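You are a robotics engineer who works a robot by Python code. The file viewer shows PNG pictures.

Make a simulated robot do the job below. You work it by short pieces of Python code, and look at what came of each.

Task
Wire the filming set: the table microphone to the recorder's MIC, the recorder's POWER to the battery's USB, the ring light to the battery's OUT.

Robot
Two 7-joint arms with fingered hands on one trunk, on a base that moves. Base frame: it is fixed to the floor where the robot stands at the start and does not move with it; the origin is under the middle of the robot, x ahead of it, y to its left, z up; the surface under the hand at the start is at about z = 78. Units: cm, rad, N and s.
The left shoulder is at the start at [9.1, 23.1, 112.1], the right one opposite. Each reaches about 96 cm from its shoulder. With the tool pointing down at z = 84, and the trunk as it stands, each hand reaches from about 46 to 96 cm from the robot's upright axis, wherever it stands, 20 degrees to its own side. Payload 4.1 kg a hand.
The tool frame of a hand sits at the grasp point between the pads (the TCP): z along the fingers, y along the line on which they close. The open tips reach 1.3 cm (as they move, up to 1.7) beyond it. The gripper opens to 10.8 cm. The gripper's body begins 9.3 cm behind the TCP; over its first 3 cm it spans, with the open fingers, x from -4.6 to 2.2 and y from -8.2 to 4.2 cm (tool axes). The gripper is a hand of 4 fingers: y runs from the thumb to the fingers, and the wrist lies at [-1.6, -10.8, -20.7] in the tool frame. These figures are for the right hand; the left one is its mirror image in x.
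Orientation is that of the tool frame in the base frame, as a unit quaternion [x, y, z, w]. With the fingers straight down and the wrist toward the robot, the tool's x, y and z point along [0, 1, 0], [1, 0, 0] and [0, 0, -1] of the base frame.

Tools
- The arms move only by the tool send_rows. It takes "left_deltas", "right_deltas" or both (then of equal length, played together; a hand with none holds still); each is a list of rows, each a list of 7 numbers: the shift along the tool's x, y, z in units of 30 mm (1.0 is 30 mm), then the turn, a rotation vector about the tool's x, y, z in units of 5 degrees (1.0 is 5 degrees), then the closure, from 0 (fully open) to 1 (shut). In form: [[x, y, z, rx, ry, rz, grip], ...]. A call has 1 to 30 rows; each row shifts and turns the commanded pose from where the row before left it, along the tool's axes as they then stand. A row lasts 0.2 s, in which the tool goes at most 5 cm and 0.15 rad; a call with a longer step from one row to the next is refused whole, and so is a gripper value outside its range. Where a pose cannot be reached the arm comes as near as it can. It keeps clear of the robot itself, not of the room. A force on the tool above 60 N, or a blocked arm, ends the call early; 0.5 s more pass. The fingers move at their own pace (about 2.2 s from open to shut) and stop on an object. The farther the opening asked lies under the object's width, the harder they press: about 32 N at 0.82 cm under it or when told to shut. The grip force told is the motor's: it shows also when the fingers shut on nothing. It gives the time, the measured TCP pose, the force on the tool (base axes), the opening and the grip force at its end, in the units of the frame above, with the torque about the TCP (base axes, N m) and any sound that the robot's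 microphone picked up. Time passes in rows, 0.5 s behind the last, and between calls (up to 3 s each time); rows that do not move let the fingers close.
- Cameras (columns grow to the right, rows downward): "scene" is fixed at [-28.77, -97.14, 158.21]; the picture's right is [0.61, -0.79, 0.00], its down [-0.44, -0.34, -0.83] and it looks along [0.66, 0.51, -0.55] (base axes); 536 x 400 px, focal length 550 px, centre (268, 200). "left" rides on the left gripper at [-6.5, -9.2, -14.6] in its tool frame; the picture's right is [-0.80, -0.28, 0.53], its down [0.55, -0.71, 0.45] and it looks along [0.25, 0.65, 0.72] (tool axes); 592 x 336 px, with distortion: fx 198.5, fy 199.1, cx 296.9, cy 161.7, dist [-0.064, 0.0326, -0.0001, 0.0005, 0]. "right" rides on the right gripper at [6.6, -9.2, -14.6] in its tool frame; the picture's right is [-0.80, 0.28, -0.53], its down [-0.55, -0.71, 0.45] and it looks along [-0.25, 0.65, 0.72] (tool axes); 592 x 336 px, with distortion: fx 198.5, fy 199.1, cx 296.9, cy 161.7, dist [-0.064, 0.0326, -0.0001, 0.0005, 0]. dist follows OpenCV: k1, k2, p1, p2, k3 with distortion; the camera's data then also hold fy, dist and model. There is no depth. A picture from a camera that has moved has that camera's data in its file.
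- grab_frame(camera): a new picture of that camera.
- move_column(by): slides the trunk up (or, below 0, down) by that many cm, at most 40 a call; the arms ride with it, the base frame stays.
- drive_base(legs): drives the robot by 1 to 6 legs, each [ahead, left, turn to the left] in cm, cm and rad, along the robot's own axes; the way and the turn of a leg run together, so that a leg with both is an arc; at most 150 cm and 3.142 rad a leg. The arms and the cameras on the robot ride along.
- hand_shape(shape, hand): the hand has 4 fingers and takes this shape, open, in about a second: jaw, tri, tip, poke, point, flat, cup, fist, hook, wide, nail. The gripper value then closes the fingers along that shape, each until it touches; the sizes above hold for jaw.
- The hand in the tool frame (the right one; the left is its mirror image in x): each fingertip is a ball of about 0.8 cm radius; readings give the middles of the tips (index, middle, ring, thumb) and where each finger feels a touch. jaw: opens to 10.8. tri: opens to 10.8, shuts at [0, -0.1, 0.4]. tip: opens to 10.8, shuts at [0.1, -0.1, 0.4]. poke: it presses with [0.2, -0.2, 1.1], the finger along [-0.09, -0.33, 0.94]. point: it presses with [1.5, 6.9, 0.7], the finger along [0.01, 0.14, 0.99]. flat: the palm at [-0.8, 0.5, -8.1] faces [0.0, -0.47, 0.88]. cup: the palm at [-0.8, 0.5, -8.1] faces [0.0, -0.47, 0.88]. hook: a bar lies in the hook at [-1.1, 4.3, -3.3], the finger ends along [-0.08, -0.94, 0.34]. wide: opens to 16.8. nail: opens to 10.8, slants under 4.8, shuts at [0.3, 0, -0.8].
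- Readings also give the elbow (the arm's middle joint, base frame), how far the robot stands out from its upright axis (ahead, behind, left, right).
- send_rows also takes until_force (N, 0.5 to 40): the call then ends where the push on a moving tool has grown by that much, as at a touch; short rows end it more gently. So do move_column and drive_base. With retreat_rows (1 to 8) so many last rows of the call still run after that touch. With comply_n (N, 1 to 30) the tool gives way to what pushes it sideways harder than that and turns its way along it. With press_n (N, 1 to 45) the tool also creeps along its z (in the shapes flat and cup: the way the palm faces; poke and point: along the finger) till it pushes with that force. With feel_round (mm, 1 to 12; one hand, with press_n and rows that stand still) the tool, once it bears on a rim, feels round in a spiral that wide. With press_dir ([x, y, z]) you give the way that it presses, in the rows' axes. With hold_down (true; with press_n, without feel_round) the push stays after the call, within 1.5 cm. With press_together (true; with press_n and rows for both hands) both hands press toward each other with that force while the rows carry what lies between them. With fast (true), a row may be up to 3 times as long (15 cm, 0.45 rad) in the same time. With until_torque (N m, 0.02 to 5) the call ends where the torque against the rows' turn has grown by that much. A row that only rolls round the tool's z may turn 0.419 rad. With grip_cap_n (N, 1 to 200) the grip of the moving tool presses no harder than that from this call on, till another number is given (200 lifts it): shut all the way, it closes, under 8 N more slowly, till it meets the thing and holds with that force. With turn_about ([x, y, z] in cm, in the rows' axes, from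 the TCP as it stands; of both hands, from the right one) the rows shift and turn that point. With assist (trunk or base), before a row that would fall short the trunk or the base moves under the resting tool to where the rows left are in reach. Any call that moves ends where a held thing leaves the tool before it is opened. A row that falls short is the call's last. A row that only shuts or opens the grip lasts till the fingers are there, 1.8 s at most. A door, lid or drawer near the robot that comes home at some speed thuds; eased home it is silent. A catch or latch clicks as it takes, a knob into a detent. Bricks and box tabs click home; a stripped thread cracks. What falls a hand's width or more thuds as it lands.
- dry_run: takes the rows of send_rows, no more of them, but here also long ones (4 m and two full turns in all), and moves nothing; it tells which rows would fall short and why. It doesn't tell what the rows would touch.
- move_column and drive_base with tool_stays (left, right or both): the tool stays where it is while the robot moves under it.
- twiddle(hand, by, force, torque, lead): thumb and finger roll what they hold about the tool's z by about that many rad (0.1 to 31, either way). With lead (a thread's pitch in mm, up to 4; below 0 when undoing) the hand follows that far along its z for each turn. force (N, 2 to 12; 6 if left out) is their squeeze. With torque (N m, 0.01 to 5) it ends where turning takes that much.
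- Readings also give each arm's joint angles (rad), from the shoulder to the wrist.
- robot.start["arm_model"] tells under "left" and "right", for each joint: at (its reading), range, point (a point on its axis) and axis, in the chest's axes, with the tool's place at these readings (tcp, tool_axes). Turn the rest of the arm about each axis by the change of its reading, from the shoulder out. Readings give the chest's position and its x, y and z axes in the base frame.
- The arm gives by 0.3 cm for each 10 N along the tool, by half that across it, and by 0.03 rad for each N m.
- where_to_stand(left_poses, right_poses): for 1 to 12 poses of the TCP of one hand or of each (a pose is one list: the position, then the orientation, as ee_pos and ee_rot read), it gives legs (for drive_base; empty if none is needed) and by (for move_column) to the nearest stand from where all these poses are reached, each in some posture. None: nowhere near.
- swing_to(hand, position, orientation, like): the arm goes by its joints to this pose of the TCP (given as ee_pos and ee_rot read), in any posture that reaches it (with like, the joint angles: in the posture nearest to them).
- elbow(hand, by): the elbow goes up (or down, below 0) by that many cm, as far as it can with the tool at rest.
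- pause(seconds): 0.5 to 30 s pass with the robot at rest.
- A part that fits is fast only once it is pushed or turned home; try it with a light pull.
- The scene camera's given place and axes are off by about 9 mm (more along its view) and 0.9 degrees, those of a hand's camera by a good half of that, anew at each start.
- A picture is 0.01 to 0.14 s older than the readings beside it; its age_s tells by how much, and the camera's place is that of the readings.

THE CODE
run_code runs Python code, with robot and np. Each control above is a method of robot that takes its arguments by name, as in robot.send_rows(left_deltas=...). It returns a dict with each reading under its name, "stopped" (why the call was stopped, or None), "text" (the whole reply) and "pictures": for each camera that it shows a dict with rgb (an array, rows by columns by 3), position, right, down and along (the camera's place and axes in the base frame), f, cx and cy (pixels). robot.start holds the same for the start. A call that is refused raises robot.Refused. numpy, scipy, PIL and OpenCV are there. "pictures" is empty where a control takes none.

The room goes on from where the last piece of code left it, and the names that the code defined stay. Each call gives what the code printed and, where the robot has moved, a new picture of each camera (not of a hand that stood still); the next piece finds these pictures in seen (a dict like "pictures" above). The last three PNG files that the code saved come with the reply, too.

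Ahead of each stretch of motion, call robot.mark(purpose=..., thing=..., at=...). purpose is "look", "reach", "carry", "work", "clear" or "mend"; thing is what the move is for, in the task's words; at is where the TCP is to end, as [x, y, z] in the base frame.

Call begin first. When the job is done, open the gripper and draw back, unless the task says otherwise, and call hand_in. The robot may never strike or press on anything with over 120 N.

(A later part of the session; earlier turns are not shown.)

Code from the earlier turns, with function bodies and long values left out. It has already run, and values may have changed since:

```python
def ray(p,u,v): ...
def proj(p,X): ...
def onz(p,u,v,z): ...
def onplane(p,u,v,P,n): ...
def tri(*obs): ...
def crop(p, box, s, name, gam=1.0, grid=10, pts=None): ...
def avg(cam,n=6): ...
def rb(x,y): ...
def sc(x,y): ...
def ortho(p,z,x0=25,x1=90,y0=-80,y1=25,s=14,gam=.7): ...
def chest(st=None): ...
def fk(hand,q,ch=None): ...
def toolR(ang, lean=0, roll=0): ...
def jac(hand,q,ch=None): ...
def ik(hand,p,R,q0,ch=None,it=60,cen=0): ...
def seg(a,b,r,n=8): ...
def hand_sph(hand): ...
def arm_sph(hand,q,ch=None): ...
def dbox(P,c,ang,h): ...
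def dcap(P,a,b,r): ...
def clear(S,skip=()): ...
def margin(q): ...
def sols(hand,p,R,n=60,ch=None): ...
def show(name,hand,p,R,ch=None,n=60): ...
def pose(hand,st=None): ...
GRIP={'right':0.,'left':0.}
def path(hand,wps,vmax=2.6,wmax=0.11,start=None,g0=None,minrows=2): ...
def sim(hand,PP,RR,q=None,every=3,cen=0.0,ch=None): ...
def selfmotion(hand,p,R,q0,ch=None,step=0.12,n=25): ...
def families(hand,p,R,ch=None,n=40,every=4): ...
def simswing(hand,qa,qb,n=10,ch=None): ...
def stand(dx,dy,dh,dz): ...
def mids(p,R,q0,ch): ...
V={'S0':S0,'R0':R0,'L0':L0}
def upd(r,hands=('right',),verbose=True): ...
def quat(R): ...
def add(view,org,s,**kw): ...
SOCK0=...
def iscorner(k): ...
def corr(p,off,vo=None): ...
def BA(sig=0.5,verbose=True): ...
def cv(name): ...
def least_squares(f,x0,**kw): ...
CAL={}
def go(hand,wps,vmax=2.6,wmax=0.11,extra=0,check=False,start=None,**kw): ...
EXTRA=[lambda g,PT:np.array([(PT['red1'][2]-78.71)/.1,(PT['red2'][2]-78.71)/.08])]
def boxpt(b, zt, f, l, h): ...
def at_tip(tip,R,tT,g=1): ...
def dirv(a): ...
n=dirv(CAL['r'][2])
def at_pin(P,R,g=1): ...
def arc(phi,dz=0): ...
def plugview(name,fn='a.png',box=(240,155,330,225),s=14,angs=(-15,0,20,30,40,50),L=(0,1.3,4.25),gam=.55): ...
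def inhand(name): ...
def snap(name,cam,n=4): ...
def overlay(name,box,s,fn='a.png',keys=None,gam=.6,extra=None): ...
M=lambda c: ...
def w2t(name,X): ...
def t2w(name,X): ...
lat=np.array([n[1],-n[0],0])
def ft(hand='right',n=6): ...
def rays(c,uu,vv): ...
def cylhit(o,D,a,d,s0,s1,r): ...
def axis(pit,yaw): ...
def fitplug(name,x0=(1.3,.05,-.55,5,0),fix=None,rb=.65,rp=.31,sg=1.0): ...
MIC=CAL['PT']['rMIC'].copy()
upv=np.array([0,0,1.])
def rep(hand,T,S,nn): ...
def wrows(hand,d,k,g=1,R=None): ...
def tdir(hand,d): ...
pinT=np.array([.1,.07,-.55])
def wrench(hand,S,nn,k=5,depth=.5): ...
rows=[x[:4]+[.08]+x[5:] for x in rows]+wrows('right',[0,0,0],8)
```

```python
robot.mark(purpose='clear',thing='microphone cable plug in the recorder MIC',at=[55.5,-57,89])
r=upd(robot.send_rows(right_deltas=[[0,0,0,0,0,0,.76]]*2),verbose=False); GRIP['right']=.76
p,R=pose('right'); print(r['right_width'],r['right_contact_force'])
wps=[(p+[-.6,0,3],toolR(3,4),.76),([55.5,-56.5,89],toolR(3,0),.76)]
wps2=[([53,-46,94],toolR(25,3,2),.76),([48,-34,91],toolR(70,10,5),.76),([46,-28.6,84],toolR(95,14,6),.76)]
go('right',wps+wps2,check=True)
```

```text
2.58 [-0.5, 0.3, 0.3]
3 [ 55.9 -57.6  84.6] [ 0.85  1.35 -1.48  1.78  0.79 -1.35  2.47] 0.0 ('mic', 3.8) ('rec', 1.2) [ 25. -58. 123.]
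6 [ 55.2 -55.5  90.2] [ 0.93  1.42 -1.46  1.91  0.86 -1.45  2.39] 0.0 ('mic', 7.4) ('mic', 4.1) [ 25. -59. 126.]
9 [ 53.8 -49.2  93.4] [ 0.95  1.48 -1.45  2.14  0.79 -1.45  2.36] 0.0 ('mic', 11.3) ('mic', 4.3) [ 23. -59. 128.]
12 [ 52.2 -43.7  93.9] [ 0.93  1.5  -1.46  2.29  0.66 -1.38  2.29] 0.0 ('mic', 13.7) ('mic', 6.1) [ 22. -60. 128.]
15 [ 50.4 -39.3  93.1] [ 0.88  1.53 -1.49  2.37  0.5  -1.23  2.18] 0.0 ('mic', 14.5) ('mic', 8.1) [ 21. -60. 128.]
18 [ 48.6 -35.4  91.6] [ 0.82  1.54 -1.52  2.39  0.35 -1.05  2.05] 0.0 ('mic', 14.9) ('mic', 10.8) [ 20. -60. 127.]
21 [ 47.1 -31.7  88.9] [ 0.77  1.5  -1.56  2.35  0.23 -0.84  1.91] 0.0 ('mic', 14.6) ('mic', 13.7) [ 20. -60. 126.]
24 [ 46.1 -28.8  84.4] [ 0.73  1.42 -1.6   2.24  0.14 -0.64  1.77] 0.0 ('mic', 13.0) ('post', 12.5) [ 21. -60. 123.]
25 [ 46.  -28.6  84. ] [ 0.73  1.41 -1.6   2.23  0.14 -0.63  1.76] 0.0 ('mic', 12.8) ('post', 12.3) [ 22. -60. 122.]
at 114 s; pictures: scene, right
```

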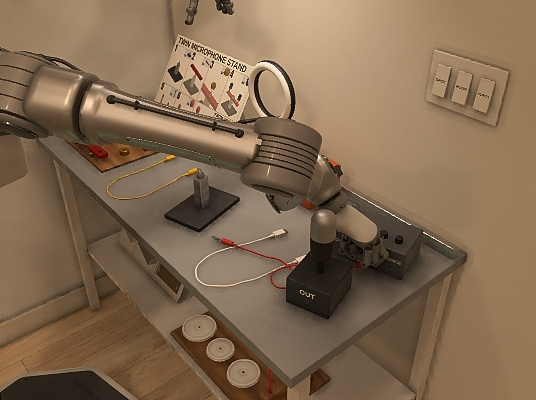

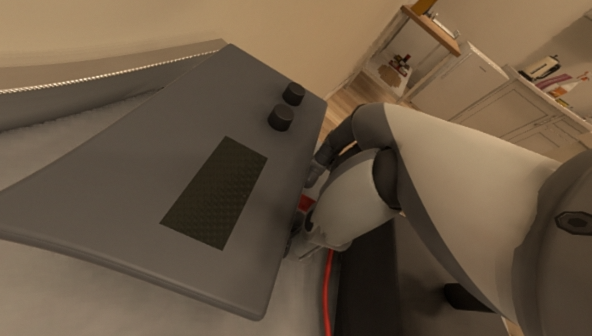

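```python
go('right',wps,vmax=1.8)
robot.mark(purpose='reach',thing='microphone cable second plug',at=[46,-28,78.3])
go('right',wps2,extra=1)
snap('R22','right',5);snap('S22','scene',2)
crop(V['S22'],(180,170,430,330),6,'b.png',.7)
ortho(cv('R22'),78.7,36,56,-38,-18,60,.7).save('a.png')
overlay('R22',(0,0,592,336),3,'c.png')
```

```text
t 115.6 stopped: None
right pos [ 55.61 -56.5   89.  ] head 3.0 x [1.   0.05 0.  ] z [ 0. -0. -1.] F [0.5, -1.0, -0.7] T [0.0, -0.01, 0.01] w 2.58 ff 0.0
   q [ 0.91  1.4  -1.43  1.87  0.88 -1.48  2.41] ('mic', 7.1) ('mic', 4.0) elbow [24.99, -58.3, 125.34] tips [0.04, 2.16, -0.75] [-0.05, -2.13, -0.95]
   | right joints allow a turn about the tool's z of: [1.047, -1.745]
t 120.5 stopped: None
right pos [ 45.97 -28.73  84.38] head 93.6 x [-0.06  0.97  0.25] z [-0.12  0.24 -0.96] F [-0.1, -1.2, 0.5] T [0.03, -0.02, -0.01] w 2.58 ff 0.2
   q [ 0.7   1.41 -1.58  2.23  0.13 -0.63  1.76] ('mic', 13.3) ('post', 12.2) elbow [21.23, -59.59, 122.84] tips [0.04, 2.16, -0.75] [-0.05, -2.13, -0.95]
   | right joints allow a turn about the tool's z of: [1.92, -6.283]
at 120 s; pictures: scene, right, b.png, a.png, c.png
```

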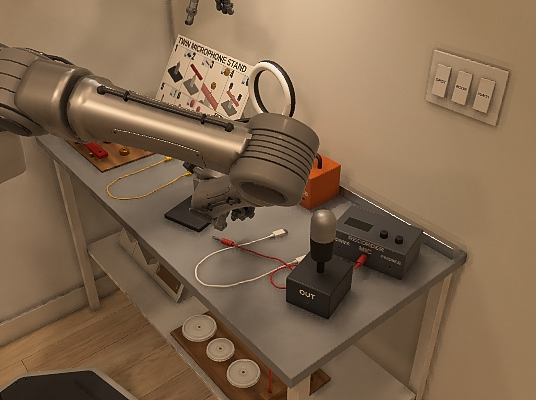

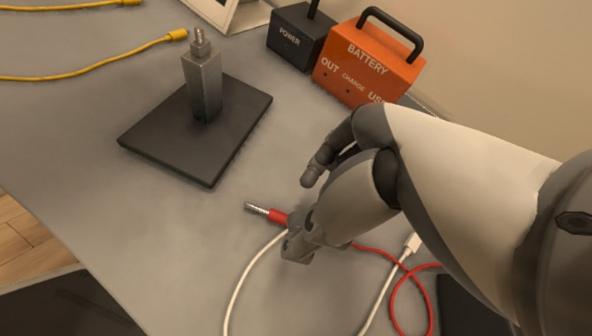

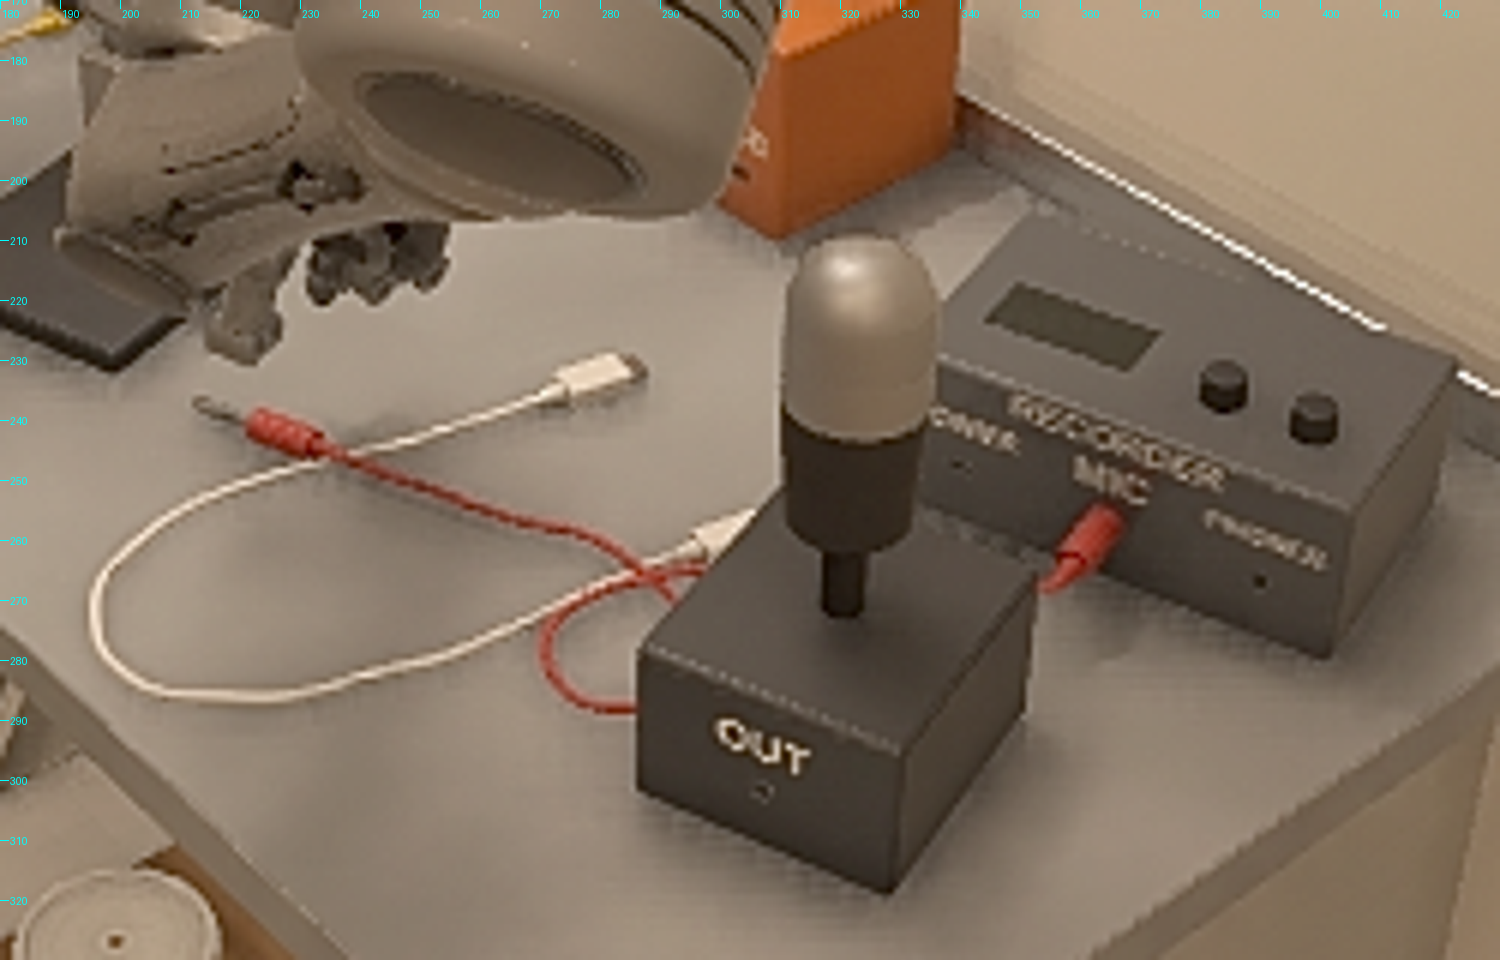

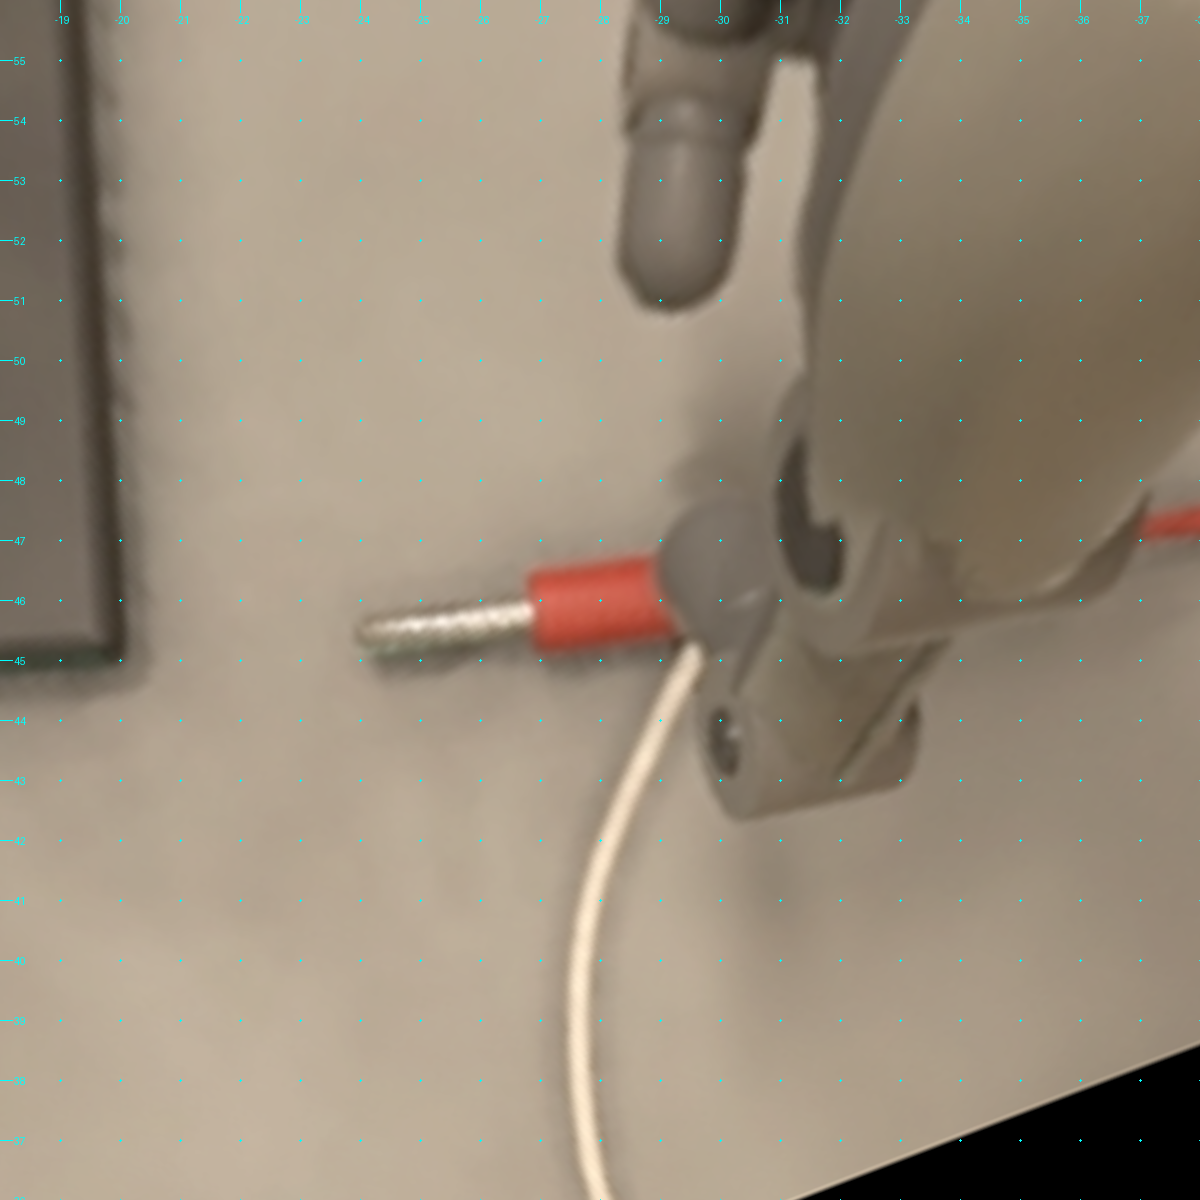

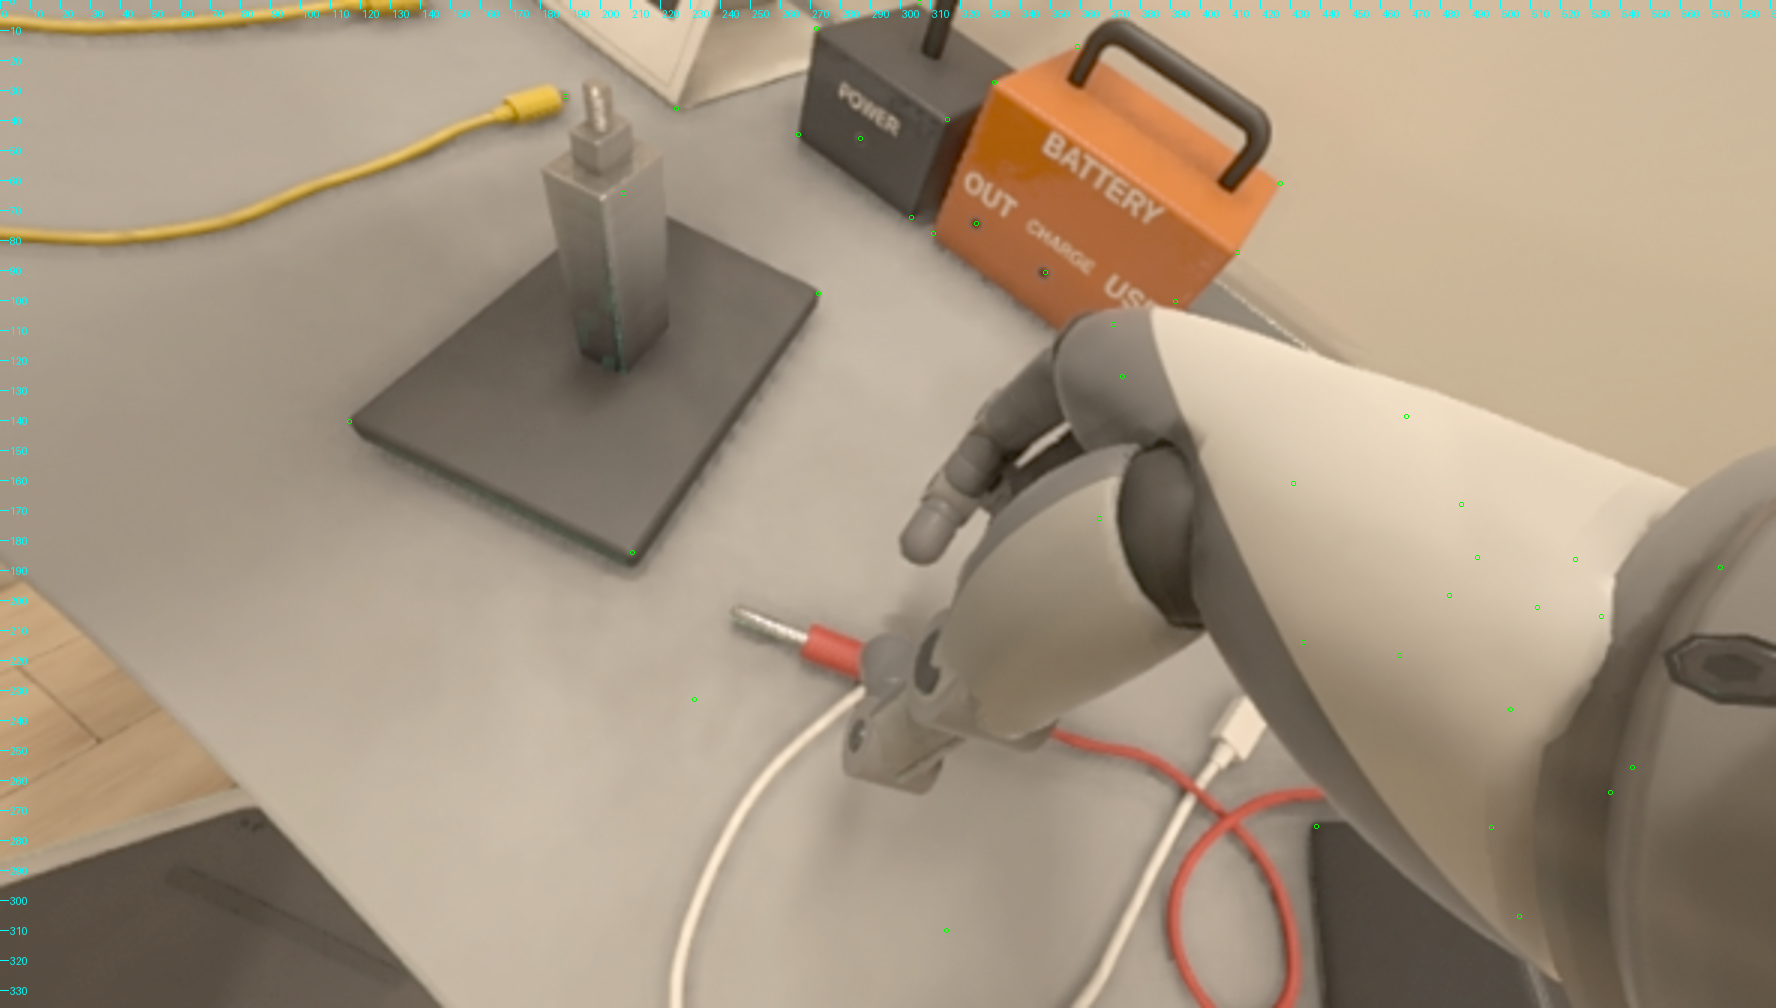

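```python
crop(V['R22'],(255,0,435,120),9,'a.png',.55)
Rp=toolR(97.5,14,8)
w=at_pin([45.97,-28.12,79.75],Rp,.80)
robot.mark(purpose='reach',thing='microphone cable second plug',at=list(map(float,w[0]-[0,0,1])))
go('right',[w],vmax=1.3)
def settle(hand,g,maxrows=3):
    for i in range(maxrows):
        r=robot.send_rows(**{hand+'_deltas':[[0,0,0,0,0,0,g]]*(9 if i==0 else 4)},press_n=3,press_dir=tdir(hand,[0,0,-1])); upd(r,verbose=False)
        if r[hand+'_contact_force'][2]>1.7 or r[hand+'_mean force'][2]>1.5: break
    return upd(r,(hand,))
r=settle('right',.80)
snap('R23','right',3); crop(V['R23'],(220,130,360,270),8,'b.png',.6)
```

```text
t 122.2 stopped: None
right pos [ 45.79 -27.89  79.02] head 95.4 x [-0.09  0.97  0.24] z [-0.17  0.22 -0.96] F [-0.1, -0.4, -0.2] T [0.0, 0.01, 0.01] w 2.16 ff 0.0
   q [ 0.65  1.31 -1.59  2.11  0.12 -0.59  1.72] ('mic', 11.4) ('post', 11.3) elbow [22.58, -58.46, 119.2] tips [0.23, 1.83, -0.77] [0.02, -1.88, -0.91]
   | right joints allow a turn about the tool's z of: [1.92, -6.283]
t 124.5 stopped: None
right pos [ 45.83 -27.83  78.2 ] head 95.4 x [-0.09  0.97  0.24] z [-0.16  0.23 -0.96] F [1.2, -0.2, 2.7] T [0.01, -0.03, 0.01] w 2.3 ff 0.1
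   q [ 0.64  1.29 -1.58  2.09  0.1  -0.58  1.72] ('mic', 11.1) ('post', 11.4) elbow [22.38, -58.56, 118.44] tips [0.18, 1.8, -0.81] [0.02, -1.88, -0.91]
   | left_mean force: [0.09, 0.05, 0.15]
   | right_mean force: [0.1, -0.12, 0.63]
   | right_touch: [[-0.31, 1.44, -0.07], -, -, -]
   | right joints allow a turn about the tool's z of: [1.92, -6.283]
at 125 s; pictures: scene, right, a.png, b.png
```

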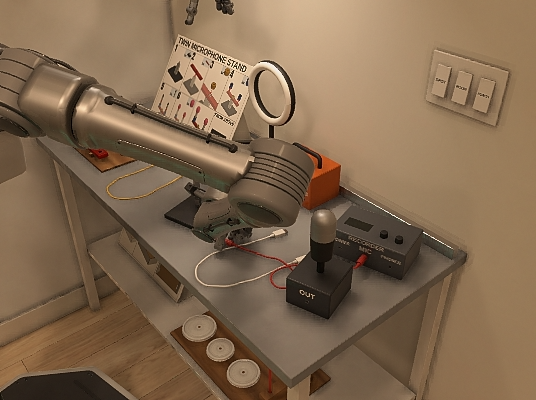

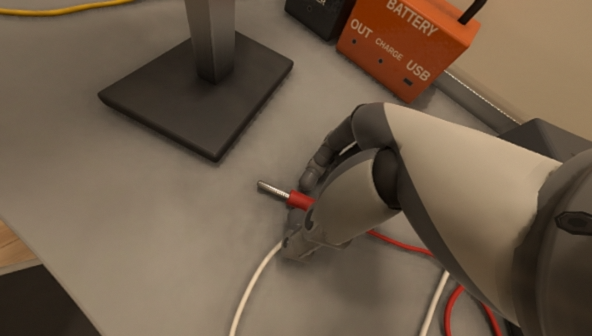

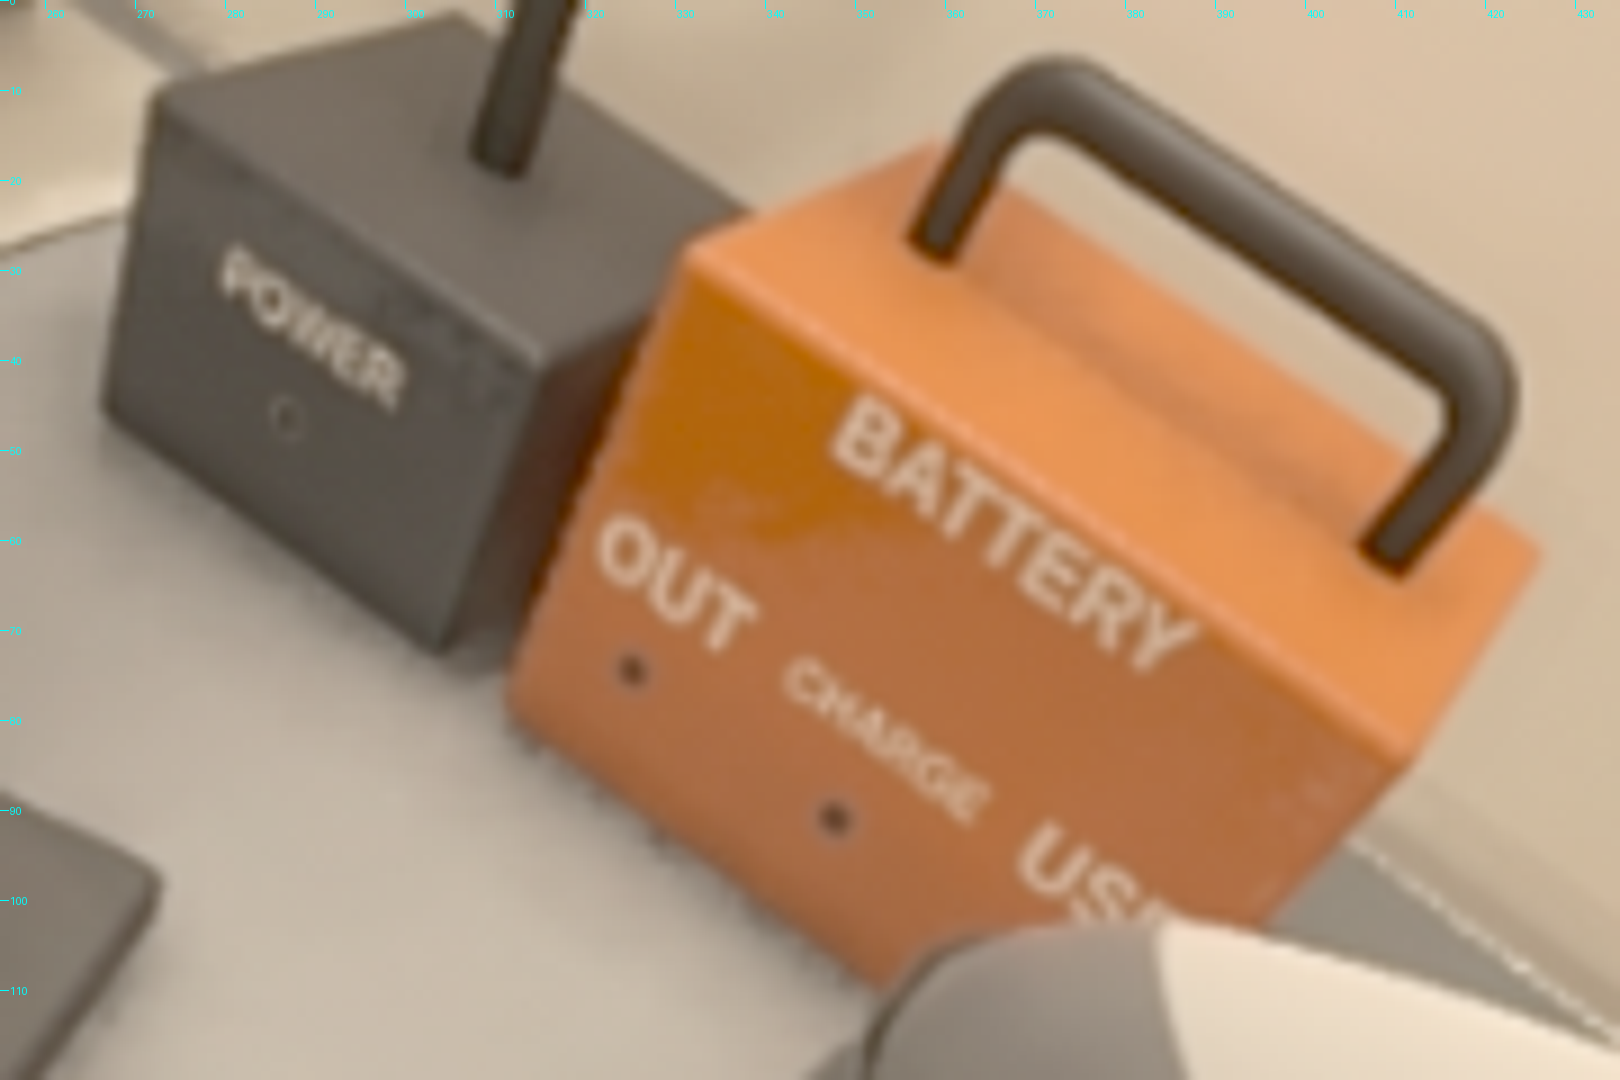

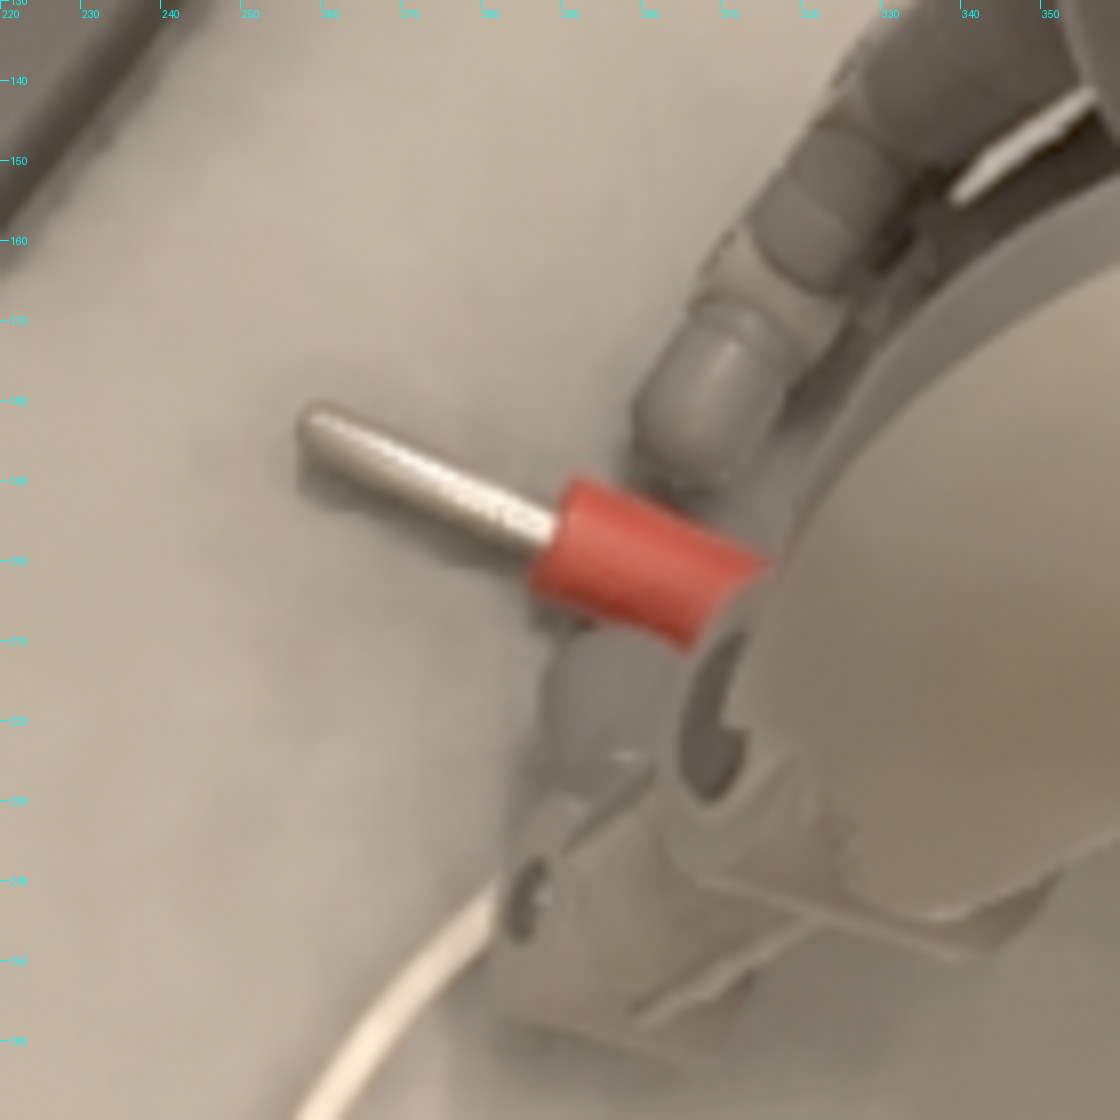

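```python
add('R22',(255,0),9,lFTL=(153,93),lFBL=(101,410),lFTR=(543,365),lFBR=(441,660),lBTL=(459,8),lPOW=(285,415),bFTL=(686,252),bFBL=(503,707),bFTR=(1412,765),bBTR=(1545,552),bBTL=(935,138),bOUT=(632,670),bCHG=(834,819),pBR=(163,878))
c=cv('R23'); bf=onz(c,289.7,196.3,78.72); tp=onz(c,257.8,182,78.65); print(w2t('R23',bf),w2t('R23',tp))
crop(V['R23'],(270,0,490,120),7,'a.png',.55)
rows=wrows('right',-dirv(97.5)*.2,1,.80)+[[0,0,0,0,0,0,1]]*4
r=upd(robot.send_rows(right_deltas=rows,press_n=2.5,press_dir=tdir('right',[0,0,-1]),grip_cap_n=5)); GRIP['right']=1
snap('R24','right',4); crop(V['R24'],(220,130,360,270),8,'b.png',.6)
```

```text
[ 1.15 -0.01 -0.29] [4.06 0.02 0.51]
t 126.4 stopped: None
right pos [ 45.89 -28.04  78.13] head 95.4 x [-0.09  0.97  0.24] z [-0.17  0.22 -0.96] F [0.4, -0.7, 1.7] T [0.01, -0.01, -0.01] w 1.01 ff 5.2
   q [ 0.64  1.29 -1.58  2.08  0.11 -0.58  1.72] ('mic', 11.0) ('post', 11.6) elbow [22.38, -58.56, 118.44] tips [0.27, 1.15, -0.82] [0.12, -1.27, -0.89]
   | left_mean force: [0.32, 0.15, 0.05]
   | right_mean force: [0.35, -0.48, 1.25]
   | right_touch: [[0.19, 0.7, -0.63], -, -, [0.11, -0.65, -0.69]]
   | right joints allow a turn about the tool's z of: [1.92, -6.283]
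at 126 s; pictures: scene, right, a.png, b.png
```

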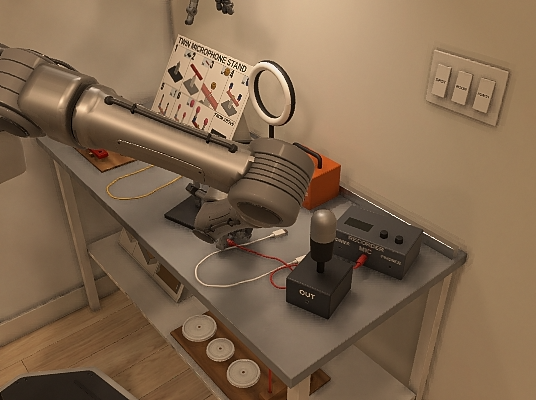

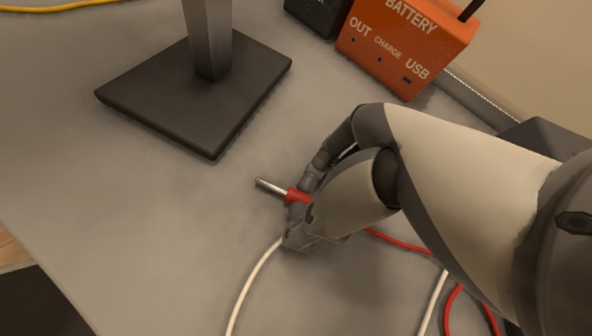

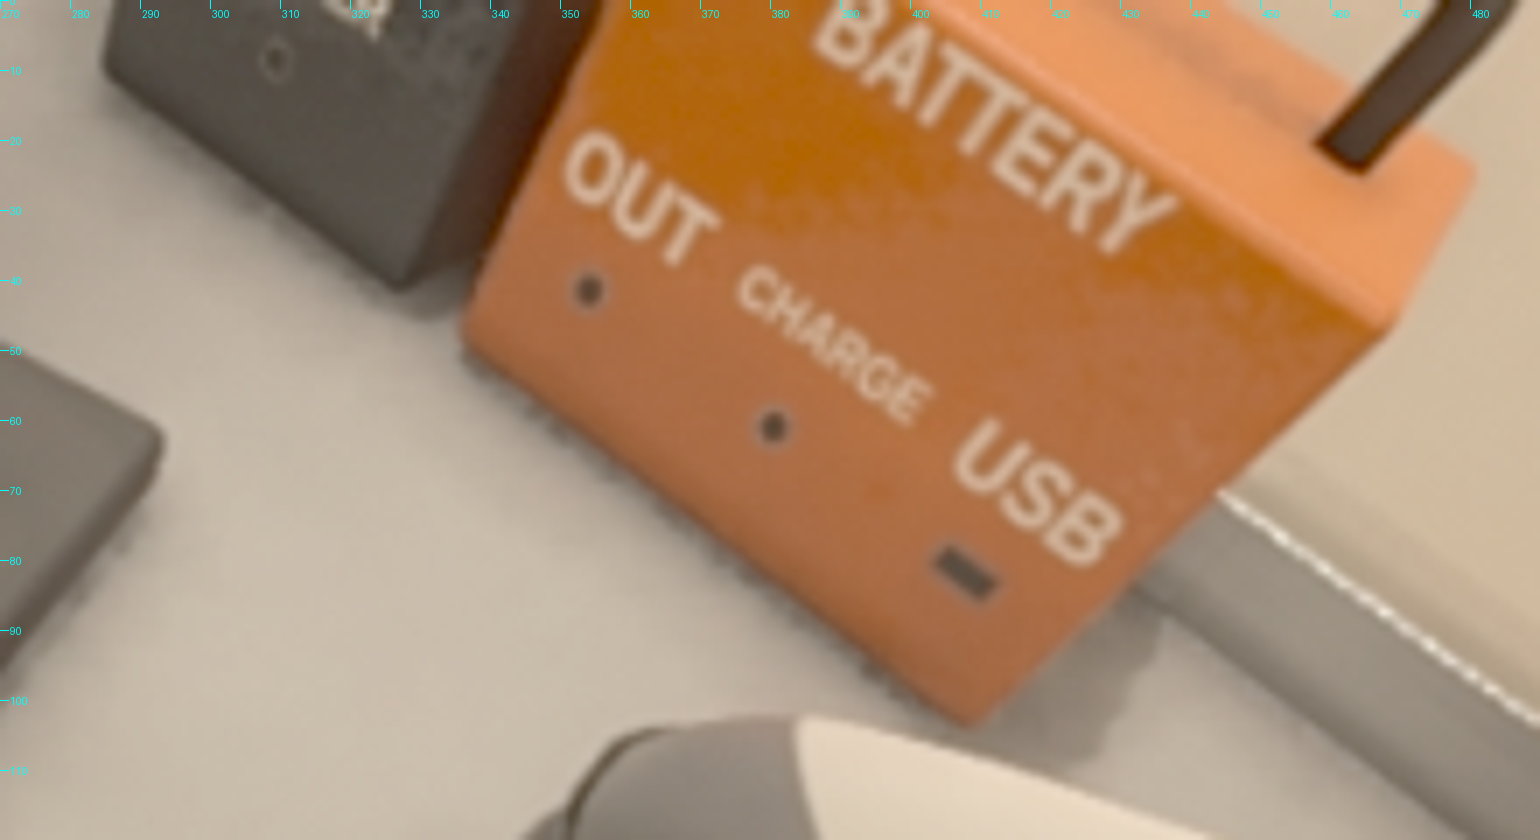

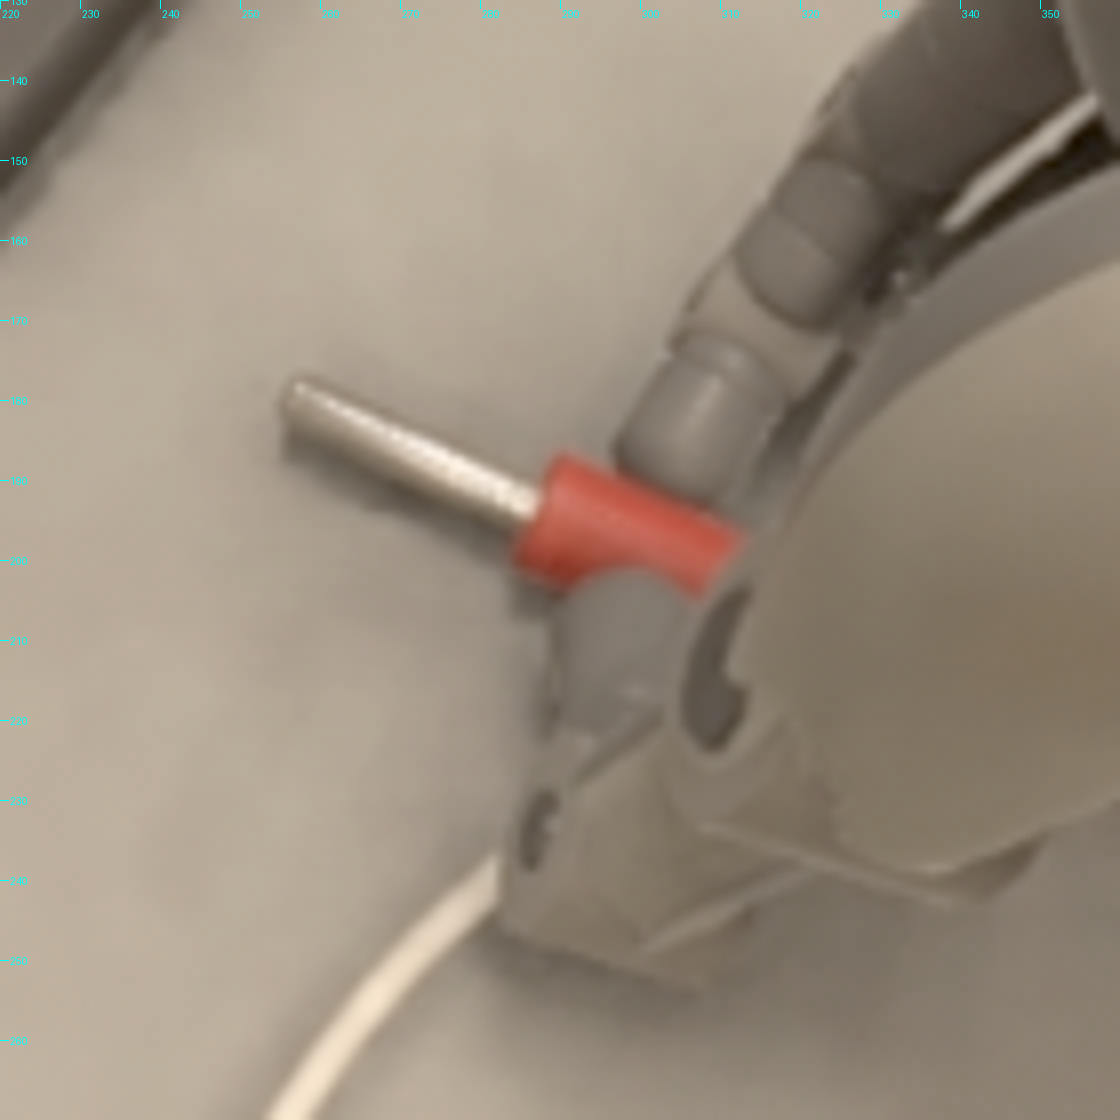

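```python
add('R23',(270,0),7,lFBL=(103,72),lFBR=(400,295),lPOW=(274,61),bFBL=(458,335),bFBR=(972,730),bFTR=(1393,328),bBTR=(1480,168),bOUT=(589,290),bCHG=(773,427),bUSB=(965,573),pBR=(165,432))
BA()
c=cv('R24'); bf=onz(c,287,193.3,78.72); tp=onz(c,255.6,179,78.62); tip2=w2t('R24',tp); bf2=w2t('R24',bf); print(bf2,tip2,np.linalg.norm(bf2-tip2))
OUT=CAL['PT']['mOUT'].copy(); OUT[2]=81.03; nm_=dirv(CAL['m'][2]); print(OUT,nm_)
p,R=pose('right')
wpsA=[(p+[0,0,2.5],R,1),([42,-31,87],toolR(80,14,6),1),([33,-39,88],toolR(45,14,3),1),([29.5,-48,86],toolR(15,14,0),1)]
wpsB=[at_tip(OUT-4*nm_+[0,0,2],toolR(5.7,15),tip2),at_tip(OUT-1*nm_,toolR(5.7,15),tip2),at_tip(OUT+2.8*nm_,toolR(5.7,15),tip2)]
go('right',wpsA+wpsB,check=True)
rows,PP,RR=path('right',wpsA+wpsB,4,.17); print(robot.dry_run(right_deltas=rows)['text'])
```

```text
S0 rms 0.28 [] 
R0 rms 0.33 [] [ 0.01 -0.   -0.01]
L0 rms 0.35 [] [-0.   -0.03  0.02]
R1 rms 0.35 [] [-0.02  0.01 -0.02]
R2 rms 0.48 [('pFR', [1.5, -0.2]), ('y2tip', [-1.2, 0.2])] [0.01 0.02 0.03]
L1 rms 0.32 [] [ 0.02  0.02 -0.02]
R3 rms 0.25 [] [-0.03 -0.01  0.02]
R4 rms 0.08 [] [ 0.03 -0.02 -0.  ]
R7 rms 0.29 [] [-0.02 -0.06  0.09]
R8 rms 0.36 [] [-0.04  0.04 -0.04]
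R11 rms 0.26 [] [ 0.   -0.03  0.02]
R12 rms 0.28 [] [-0.04  0.04 -0.08]
R13 rms 0.30 [] [ 0.01  0.02 -0.01]
R15 rms 0.19 [] [-0.   -0.09 -0.05]
R18 rms 0.14 [] [ 0.02  0.06 -0.02]
R22 rms 0.21 [] [ 0.02 -0.02  0.05]
R23 rms 0.39 [] [0.03 0.06 0.03]
camS [ 0.1   0.28 -0.91] [0.03 0.15 0.06] sd [0.28 0.25 0.27]
camR [0.13 0.   0.42] [ 0.05 -0.39  0.24] sd [0.07 0.07 0.08]
camL [ 0.   -0.35  0.11] [-0.02 -0.23 -0.25] sd [0.17 0.2  0.14]
zt [78.46] sd [0.1]
b [ 70.56 -28.84 -12.43  14.7   10.72   9.31] sd [0.08 0.08 0.2  0.05 0.07 0.04]
l [ 73.66 -15.25 -12.44   9.62  10.77   6.37] sd [0.11 0.1  0.37 0.06 0.17 0.05]
r [ 58.23 -57.65   3.65  17.59  10.62   6.92] sd [0.05 0.06 0.15 0.06 0.04 0.04]
m [ 39.05 -55.37   5.81   9.68  10.62   6.41] sd [0.05 0.05 0.23 0.06 0.05 0.05]
bOUT [ 71.53 -23.91  80.97] [5.02 2.51]
bCHG [ 70.45 -28.79  80.99] [0.03 2.52]
bUSB [ 69.37 -33.66  80.94] [-4.96  2.48]
lPOW [ 73.58 -15.07  80.95] [0.16 2.49]
rPOW [ 57.73 -51.72  80.9 ] [5.94 2.44]
rMIC [ 58.11 -57.64  81.02] [0.02 2.55]
rPHO [ 58.5  -63.67  81.02] [-6.03  2.56]
mOUT [ 38.93 -55.39  80.95] [-0.01  2.49]
{'brdB': [70.05, 16.67, 78.76], 'brdF': [49.3, 21.94, 78.25], 'cardF': [71.4, -3.52, 78.12], 'dsp1': [60.57, -50.56, 85.6], 'dsp2': [60.97, -56.47, 85.61], 'dsp3': [63.93, -56.26, 85.62], 'dsp4': [63.54, -50.36, 85.57], 'pBL': [60.82, -7.82, 79.6], 'pBR': [61.67, -18.89, 79.37], 'pFL': [44.37, -8.67, 79.15], 'pFR': [45.3, -19.81, 79.12], 'red1': [42.08, -24.51, 78.69], 'red2': [39.6, -35.26, 78.74], 'wh1': [58.04, -36.7, 78.68], 'y1tip': [66.49, 0.47, 78.71], 'y2tip': [67.73, 10.36, 79.52]}
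[ 1.51  0.09 -0.32] [4.37 0.15 0.49] 2.976542605547208
[ 38.93 -55.39  81.03] [0.99 0.1  0.  ]
3 [ 45.7 -28.2  82. ] [ 0.67  1.36 -1.57  2.19  0.15 -0.64  1.75] 0.0 ('mic', 12.4) ('post', 12.0) [ 22. -59. 121.]
6 [ 42. -31.  87.] [ 0.55  1.51 -1.49  2.39  0.03 -0.83  2.  ] 0.0 ('mic', 15.5) ('mic', 13.8) [ 17. -61. 124.]
9 [ 37.7 -34.2  87.7] [ 0.39  1.58 -1.47  2.48 -0.14 -1.02  2.28] 0.0 ('mic', 17.8) ('micbase', 11.2) [ 14. -62. 126.]
12 [ 33.6 -38.1  88. ] [ 0.99  1.62 -2.34  2.51 -0.36 -1.18  2.8 ] 0.0 ('mic', 20.1) ('micbase', 9.0) [ 17. -61. 131.]
15 [ 31.  -42.5  87.5] [ 0.92  1.65 -2.34  2.51 -0.33 -1.3   2.99] 0.29 ('mic', 20.6) ('micbase', 7.8) [ 16. -61. 131.]
18 [ 29.5 -47.4  86.2] [ 0.23  1.67 -1.57  2.5  -0.14 -1.4   3.  ] 0.0 ('mic', 19.6) ('micbase', 8.0) [ 10. -62. 128.]
21 [ 30.  -54.4  83.8] [-0.15  1.68 -1.11  2.33 -0.03 -1.25  3.  ] 0.0 ('mic', 15.8) ('micbase', 7.9) [  7. -62. 128.]
24 [ 33.5 -55.8  80.4] [-0.09  1.54 -1.05  2.19  0.06 -1.26  2.92] 0.0 ('mic', 11.8) ('micbase', 4.6) [  7. -62. 123.]
27 [ 37.4 -55.4  80.4] [ 0.    1.49 -1.04  2.15  0.14 -1.29  2.83] 0.0 ('mic', 8.4) ('micbase', 0.7) [  9. -62. 121.]
right hand would fall short: row 10 (row 10: joint 4, 7 at its end (1 is at the shoulder); short by 0.8 cm and 0.052 rad; another posture of the arm reaches the last pose; with assist the robot looks for a place from which the rows are in reach)
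right fingertips at the last pose, as now bent (base frame): [[37.5, -56.6, 81.2], [34.9, -55.3, 85.8], [33.0, -55.2, 86.2], [37.1, -54.2, 81.3]]
at 126 s; pictures: scene
```

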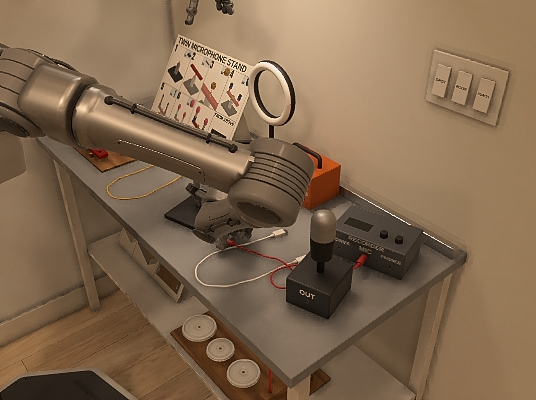

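```python
for roll in (-12,0,12,25):
    wpsA=[(p+[0,0,2.5],R,1),([42,-32,86],toolR(82,14,6),1),([35,-42,86.5],toolR(52,14,roll*.6),1),([32,-51,85],toolR(22,14,roll),1)]
    wpsB=[at_tip(OUT-2.5*nm_+[0,0,1],toolR(5.7,15,roll),tip2),at_tip(OUT-1*nm_,toolR(5.7,15,roll),tip2),at_tip(OUT+2.8*nm_,toolR(5.7,15,roll),tip2)]
    print('roll',roll); rows,PP,RR=path('right',wpsA+wpsB); sim('right',PP,RR,every=4,cen=.05)
```

```text
roll -12
4 [ 44.7 -29.2  83.8] [ 0.62  1.41 -1.51  2.25  0.13 -0.69  1.8 ] 0.0 ('mic', 14.0) ('post', 13.5) [ 20. -60. 122.]
8 [ 39.6 -35.   86.3] [ 0.32  1.56 -1.38  2.38 -0.19 -0.88  2.17] 0.0 ('mic', 15.4) ('micbase', 10.2) [ 13. -62. 125.]
12 [ 35.2 -41.6  86.5] [ 0.04  1.61 -1.3   2.39 -0.47 -1.13  2.54] 0.0 ('mic', 18.4) ('micbase', 6.0) [  9. -62. 126.]
16 [ 32.5 -47.7  85.8] [-0.09  1.58 -1.22  2.38 -0.39 -1.38  2.72] 0.0 ('table', 17.8) ('micbase', 4.9) [  7. -62. 124.]
20 [ 32.  -54.8  83. ] [-0.16  1.49 -1.06  2.26 -0.16 -1.5   2.84] 0.0 ('table', 14.4) ('micbase', 5.9) [  6. -62. 121.]
24 [ 36.9 -55.6  80.4] [-0.11  1.31 -0.91  2.12 -0.05 -1.56  2.71] 0.0 ('micbase', 9.1) ('micbase', 1.1) [  6. -60. 115.]
25 [ 37.4 -55.5  80.4] [-0.11  1.29 -0.89  2.11 -0.05 -1.56  2.68] 0.0 ('micbase', 8.9) ('micbase', 0.7) [  6. -60. 114.]
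roll 0
4 [ 44.6 -29.3  83.9] [ 0.61  1.42 -1.51  2.26  0.13 -0.7   1.8 ] 0.0 ('mic', 14.1) ('post', 13.6) [ 20. -60. 122.]
8 [ 39.2 -35.5  86.3] [ 0.33  1.58 -1.38  2.39 -0.15 -0.86  2.19] 0.0 ('mic', 15.0) ('micbase', 9.6) [ 13. -62. 125.]
12 [ 34.7 -42.7  86.5] [ 0.08  1.68 -1.3   2.4  -0.33 -1.03  2.58] 0.0 ('mic', 16.9) ('micbase', 5.3) [  9. -62. 128.]
16 [ 32.2 -49.1  85.5] [-0.03  1.7  -1.23  2.38 -0.21 -1.16  2.82] 0.0 ('mic', 16.6) ('micbase', 4.9) [  8. -62. 129.]
20 [ 32.1 -55.9  81.7] [-0.08  1.61 -1.12  2.24  0.02 -1.23  2.97] 0.0 ('mic', 13.2) ('micbase', 6.0) [  7. -62. 126.]
24 [ 37.4 -55.4  80.4] [-0.04  1.47 -0.98  2.15  0.14 -1.3   2.81] 0.0 ('mic', 8.4) ('micbase', 0.7) [  8. -62. 120.]
roll 12
4 [ 44.6 -29.3  83.9] [ 0.61  1.42 -1.51  2.26  0.13 -0.7   1.8 ] 0.0 ('mic', 14.1) ('post', 13.6) [ 20. -60. 122.]
8 [ 39.1 -35.5  86.3] [ 0.36  1.6  -1.39  2.39 -0.07 -0.82  2.16] 0.0 ('mic', 14.3) ('micbase', 9.3) [ 13. -62. 126.]
12 [ 34.6 -42.9  86.5] [ 0.15  1.74 -1.32  2.4  -0.16 -0.87  2.55] 0.0 ('mic', 15.0) ('micbase', 4.6) [  9. -62. 131.]
16 [ 32.2 -49.2  85.5] [ 0.05  1.8  -1.27  2.35 -0.06 -0.87  2.83] 0.0 ('mic', 14.4) ('micbase', 4.6) [  8. -62. 133.]
20 [ 32.1 -55.7  81.7] [-0.15  1.71 -1.03  2.2   0.14 -0.91  2.97] 0.0 ('mic', 12.1) ('micbase', 6.0) [  7. -62. 130.]
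24 [ 37.4 -55.3  80.4] [-0.08  1.57 -0.92  2.13  0.31 -1.01  2.79] 0.0 ('mic', 6.9) ('micbase', 0.7) [  8. -62. 124.]
roll 25
4 [ 44.7 -29.2  83.8] [ 0.62  1.41 -1.51  2.25  0.13 -0.69  1.8 ] 0.0 ('mic', 14.0) ('post', 13.5) [ 20. -60. 122.]
8 [ 39.4 -35.1  86.3] [ 0.41  1.6  -1.41  2.38  0.02 -0.78  2.11] 0.0 ('mic', 13.7) ('micbase', 9.6) [ 14. -62. 126.]
12 [ 35.  -42.1  86.5] [ 0.25  1.76 -1.35  2.39  0.05 -0.74  2.4 ] 0.0 ('mic', 13.0) ('micbase', 4.0) [ 10. -62. 132.]
16 [ 32.5 -48.1  85.8] [ 0.15  1.86 -1.32  2.31  0.13 -0.6   2.68] 0.0 ('mic', 12.3) ('micbase', 3.5) [  9. -61. 135.]
20 [ 32.  -54.6  83. ] [ 0.09  1.84 -1.3   2.16  0.23 -0.52  2.92] 0.0 ('mic', 11.6) ('micbase', 5.5) [  9. -62. 134.]
24 [ 36.9 -55.2  80.5] [ 0.14  1.7  -1.21  2.08  0.46 -0.64  2.81] 0.0 ('mic', 6.6) ('mic', 0.9) [ 10. -62. 129.]
25 [ 37.4 -55.1  80.5] [ 0.13  1.69 -1.19  2.08  0.48 -0.65  2.79] 0.0 ('mic', 6.2) ('mic', 0.5) [ 10. -62. 129.]
at 126 s; pictures: none, as the robot has not moved
```

```python
Ro=toolR(5.8,15,-14)
robot.mark(purpose='carry',thing='microphone cable second plug to the microphone OUT',at=list(map(float,at_tip(OUT-1*nm_,Ro,tip2)[0])))
p,R=pose('right')
wpsA=[(p+[0,0,2.5],R,1),([42,-32,86],toolR(82,14,6),1),([35.5,-41,87],toolR(52,14,-8),1)]
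go('right',wpsA,vmax=1.8,grip_cap_n=22)
snap('R25','right',4);snap('S25','scene',2)
crop(V['S25'],(180,170,430,330),6,'b.png',.7)
crop(V['R25'],(0,0,592,336),3,'a.png',.7,grid=20)
```

```text
t 130.1 stopped: None
right pos [ 35.4  -41.08  86.98] head 54.0 x [0.57 0.79 0.23] z [ 0.25  0.11 -0.96] F [0.1, 0.6, 0.1] T [0.04, -0.02, 0.01] w 0.86 ff 22.3
   q [ 0.15  1.61 -1.42  2.42 -0.48 -1.21  2.56] ('mic', 19.2) ('micbase', 7.0) elbow [9.68, -62.35, 125.3] tips [0.24, 1.09, -0.84] [0.21, -1.09, -0.93]
   | right_touch: [[0.23, 0.67, -0.68], -, -, [0.14, -0.62, -0.61]]
   | right joints allow a turn about the tool's z of: [0.349, -1.047]
at 130 s; pictures: scene, right, b.png, a.png
```

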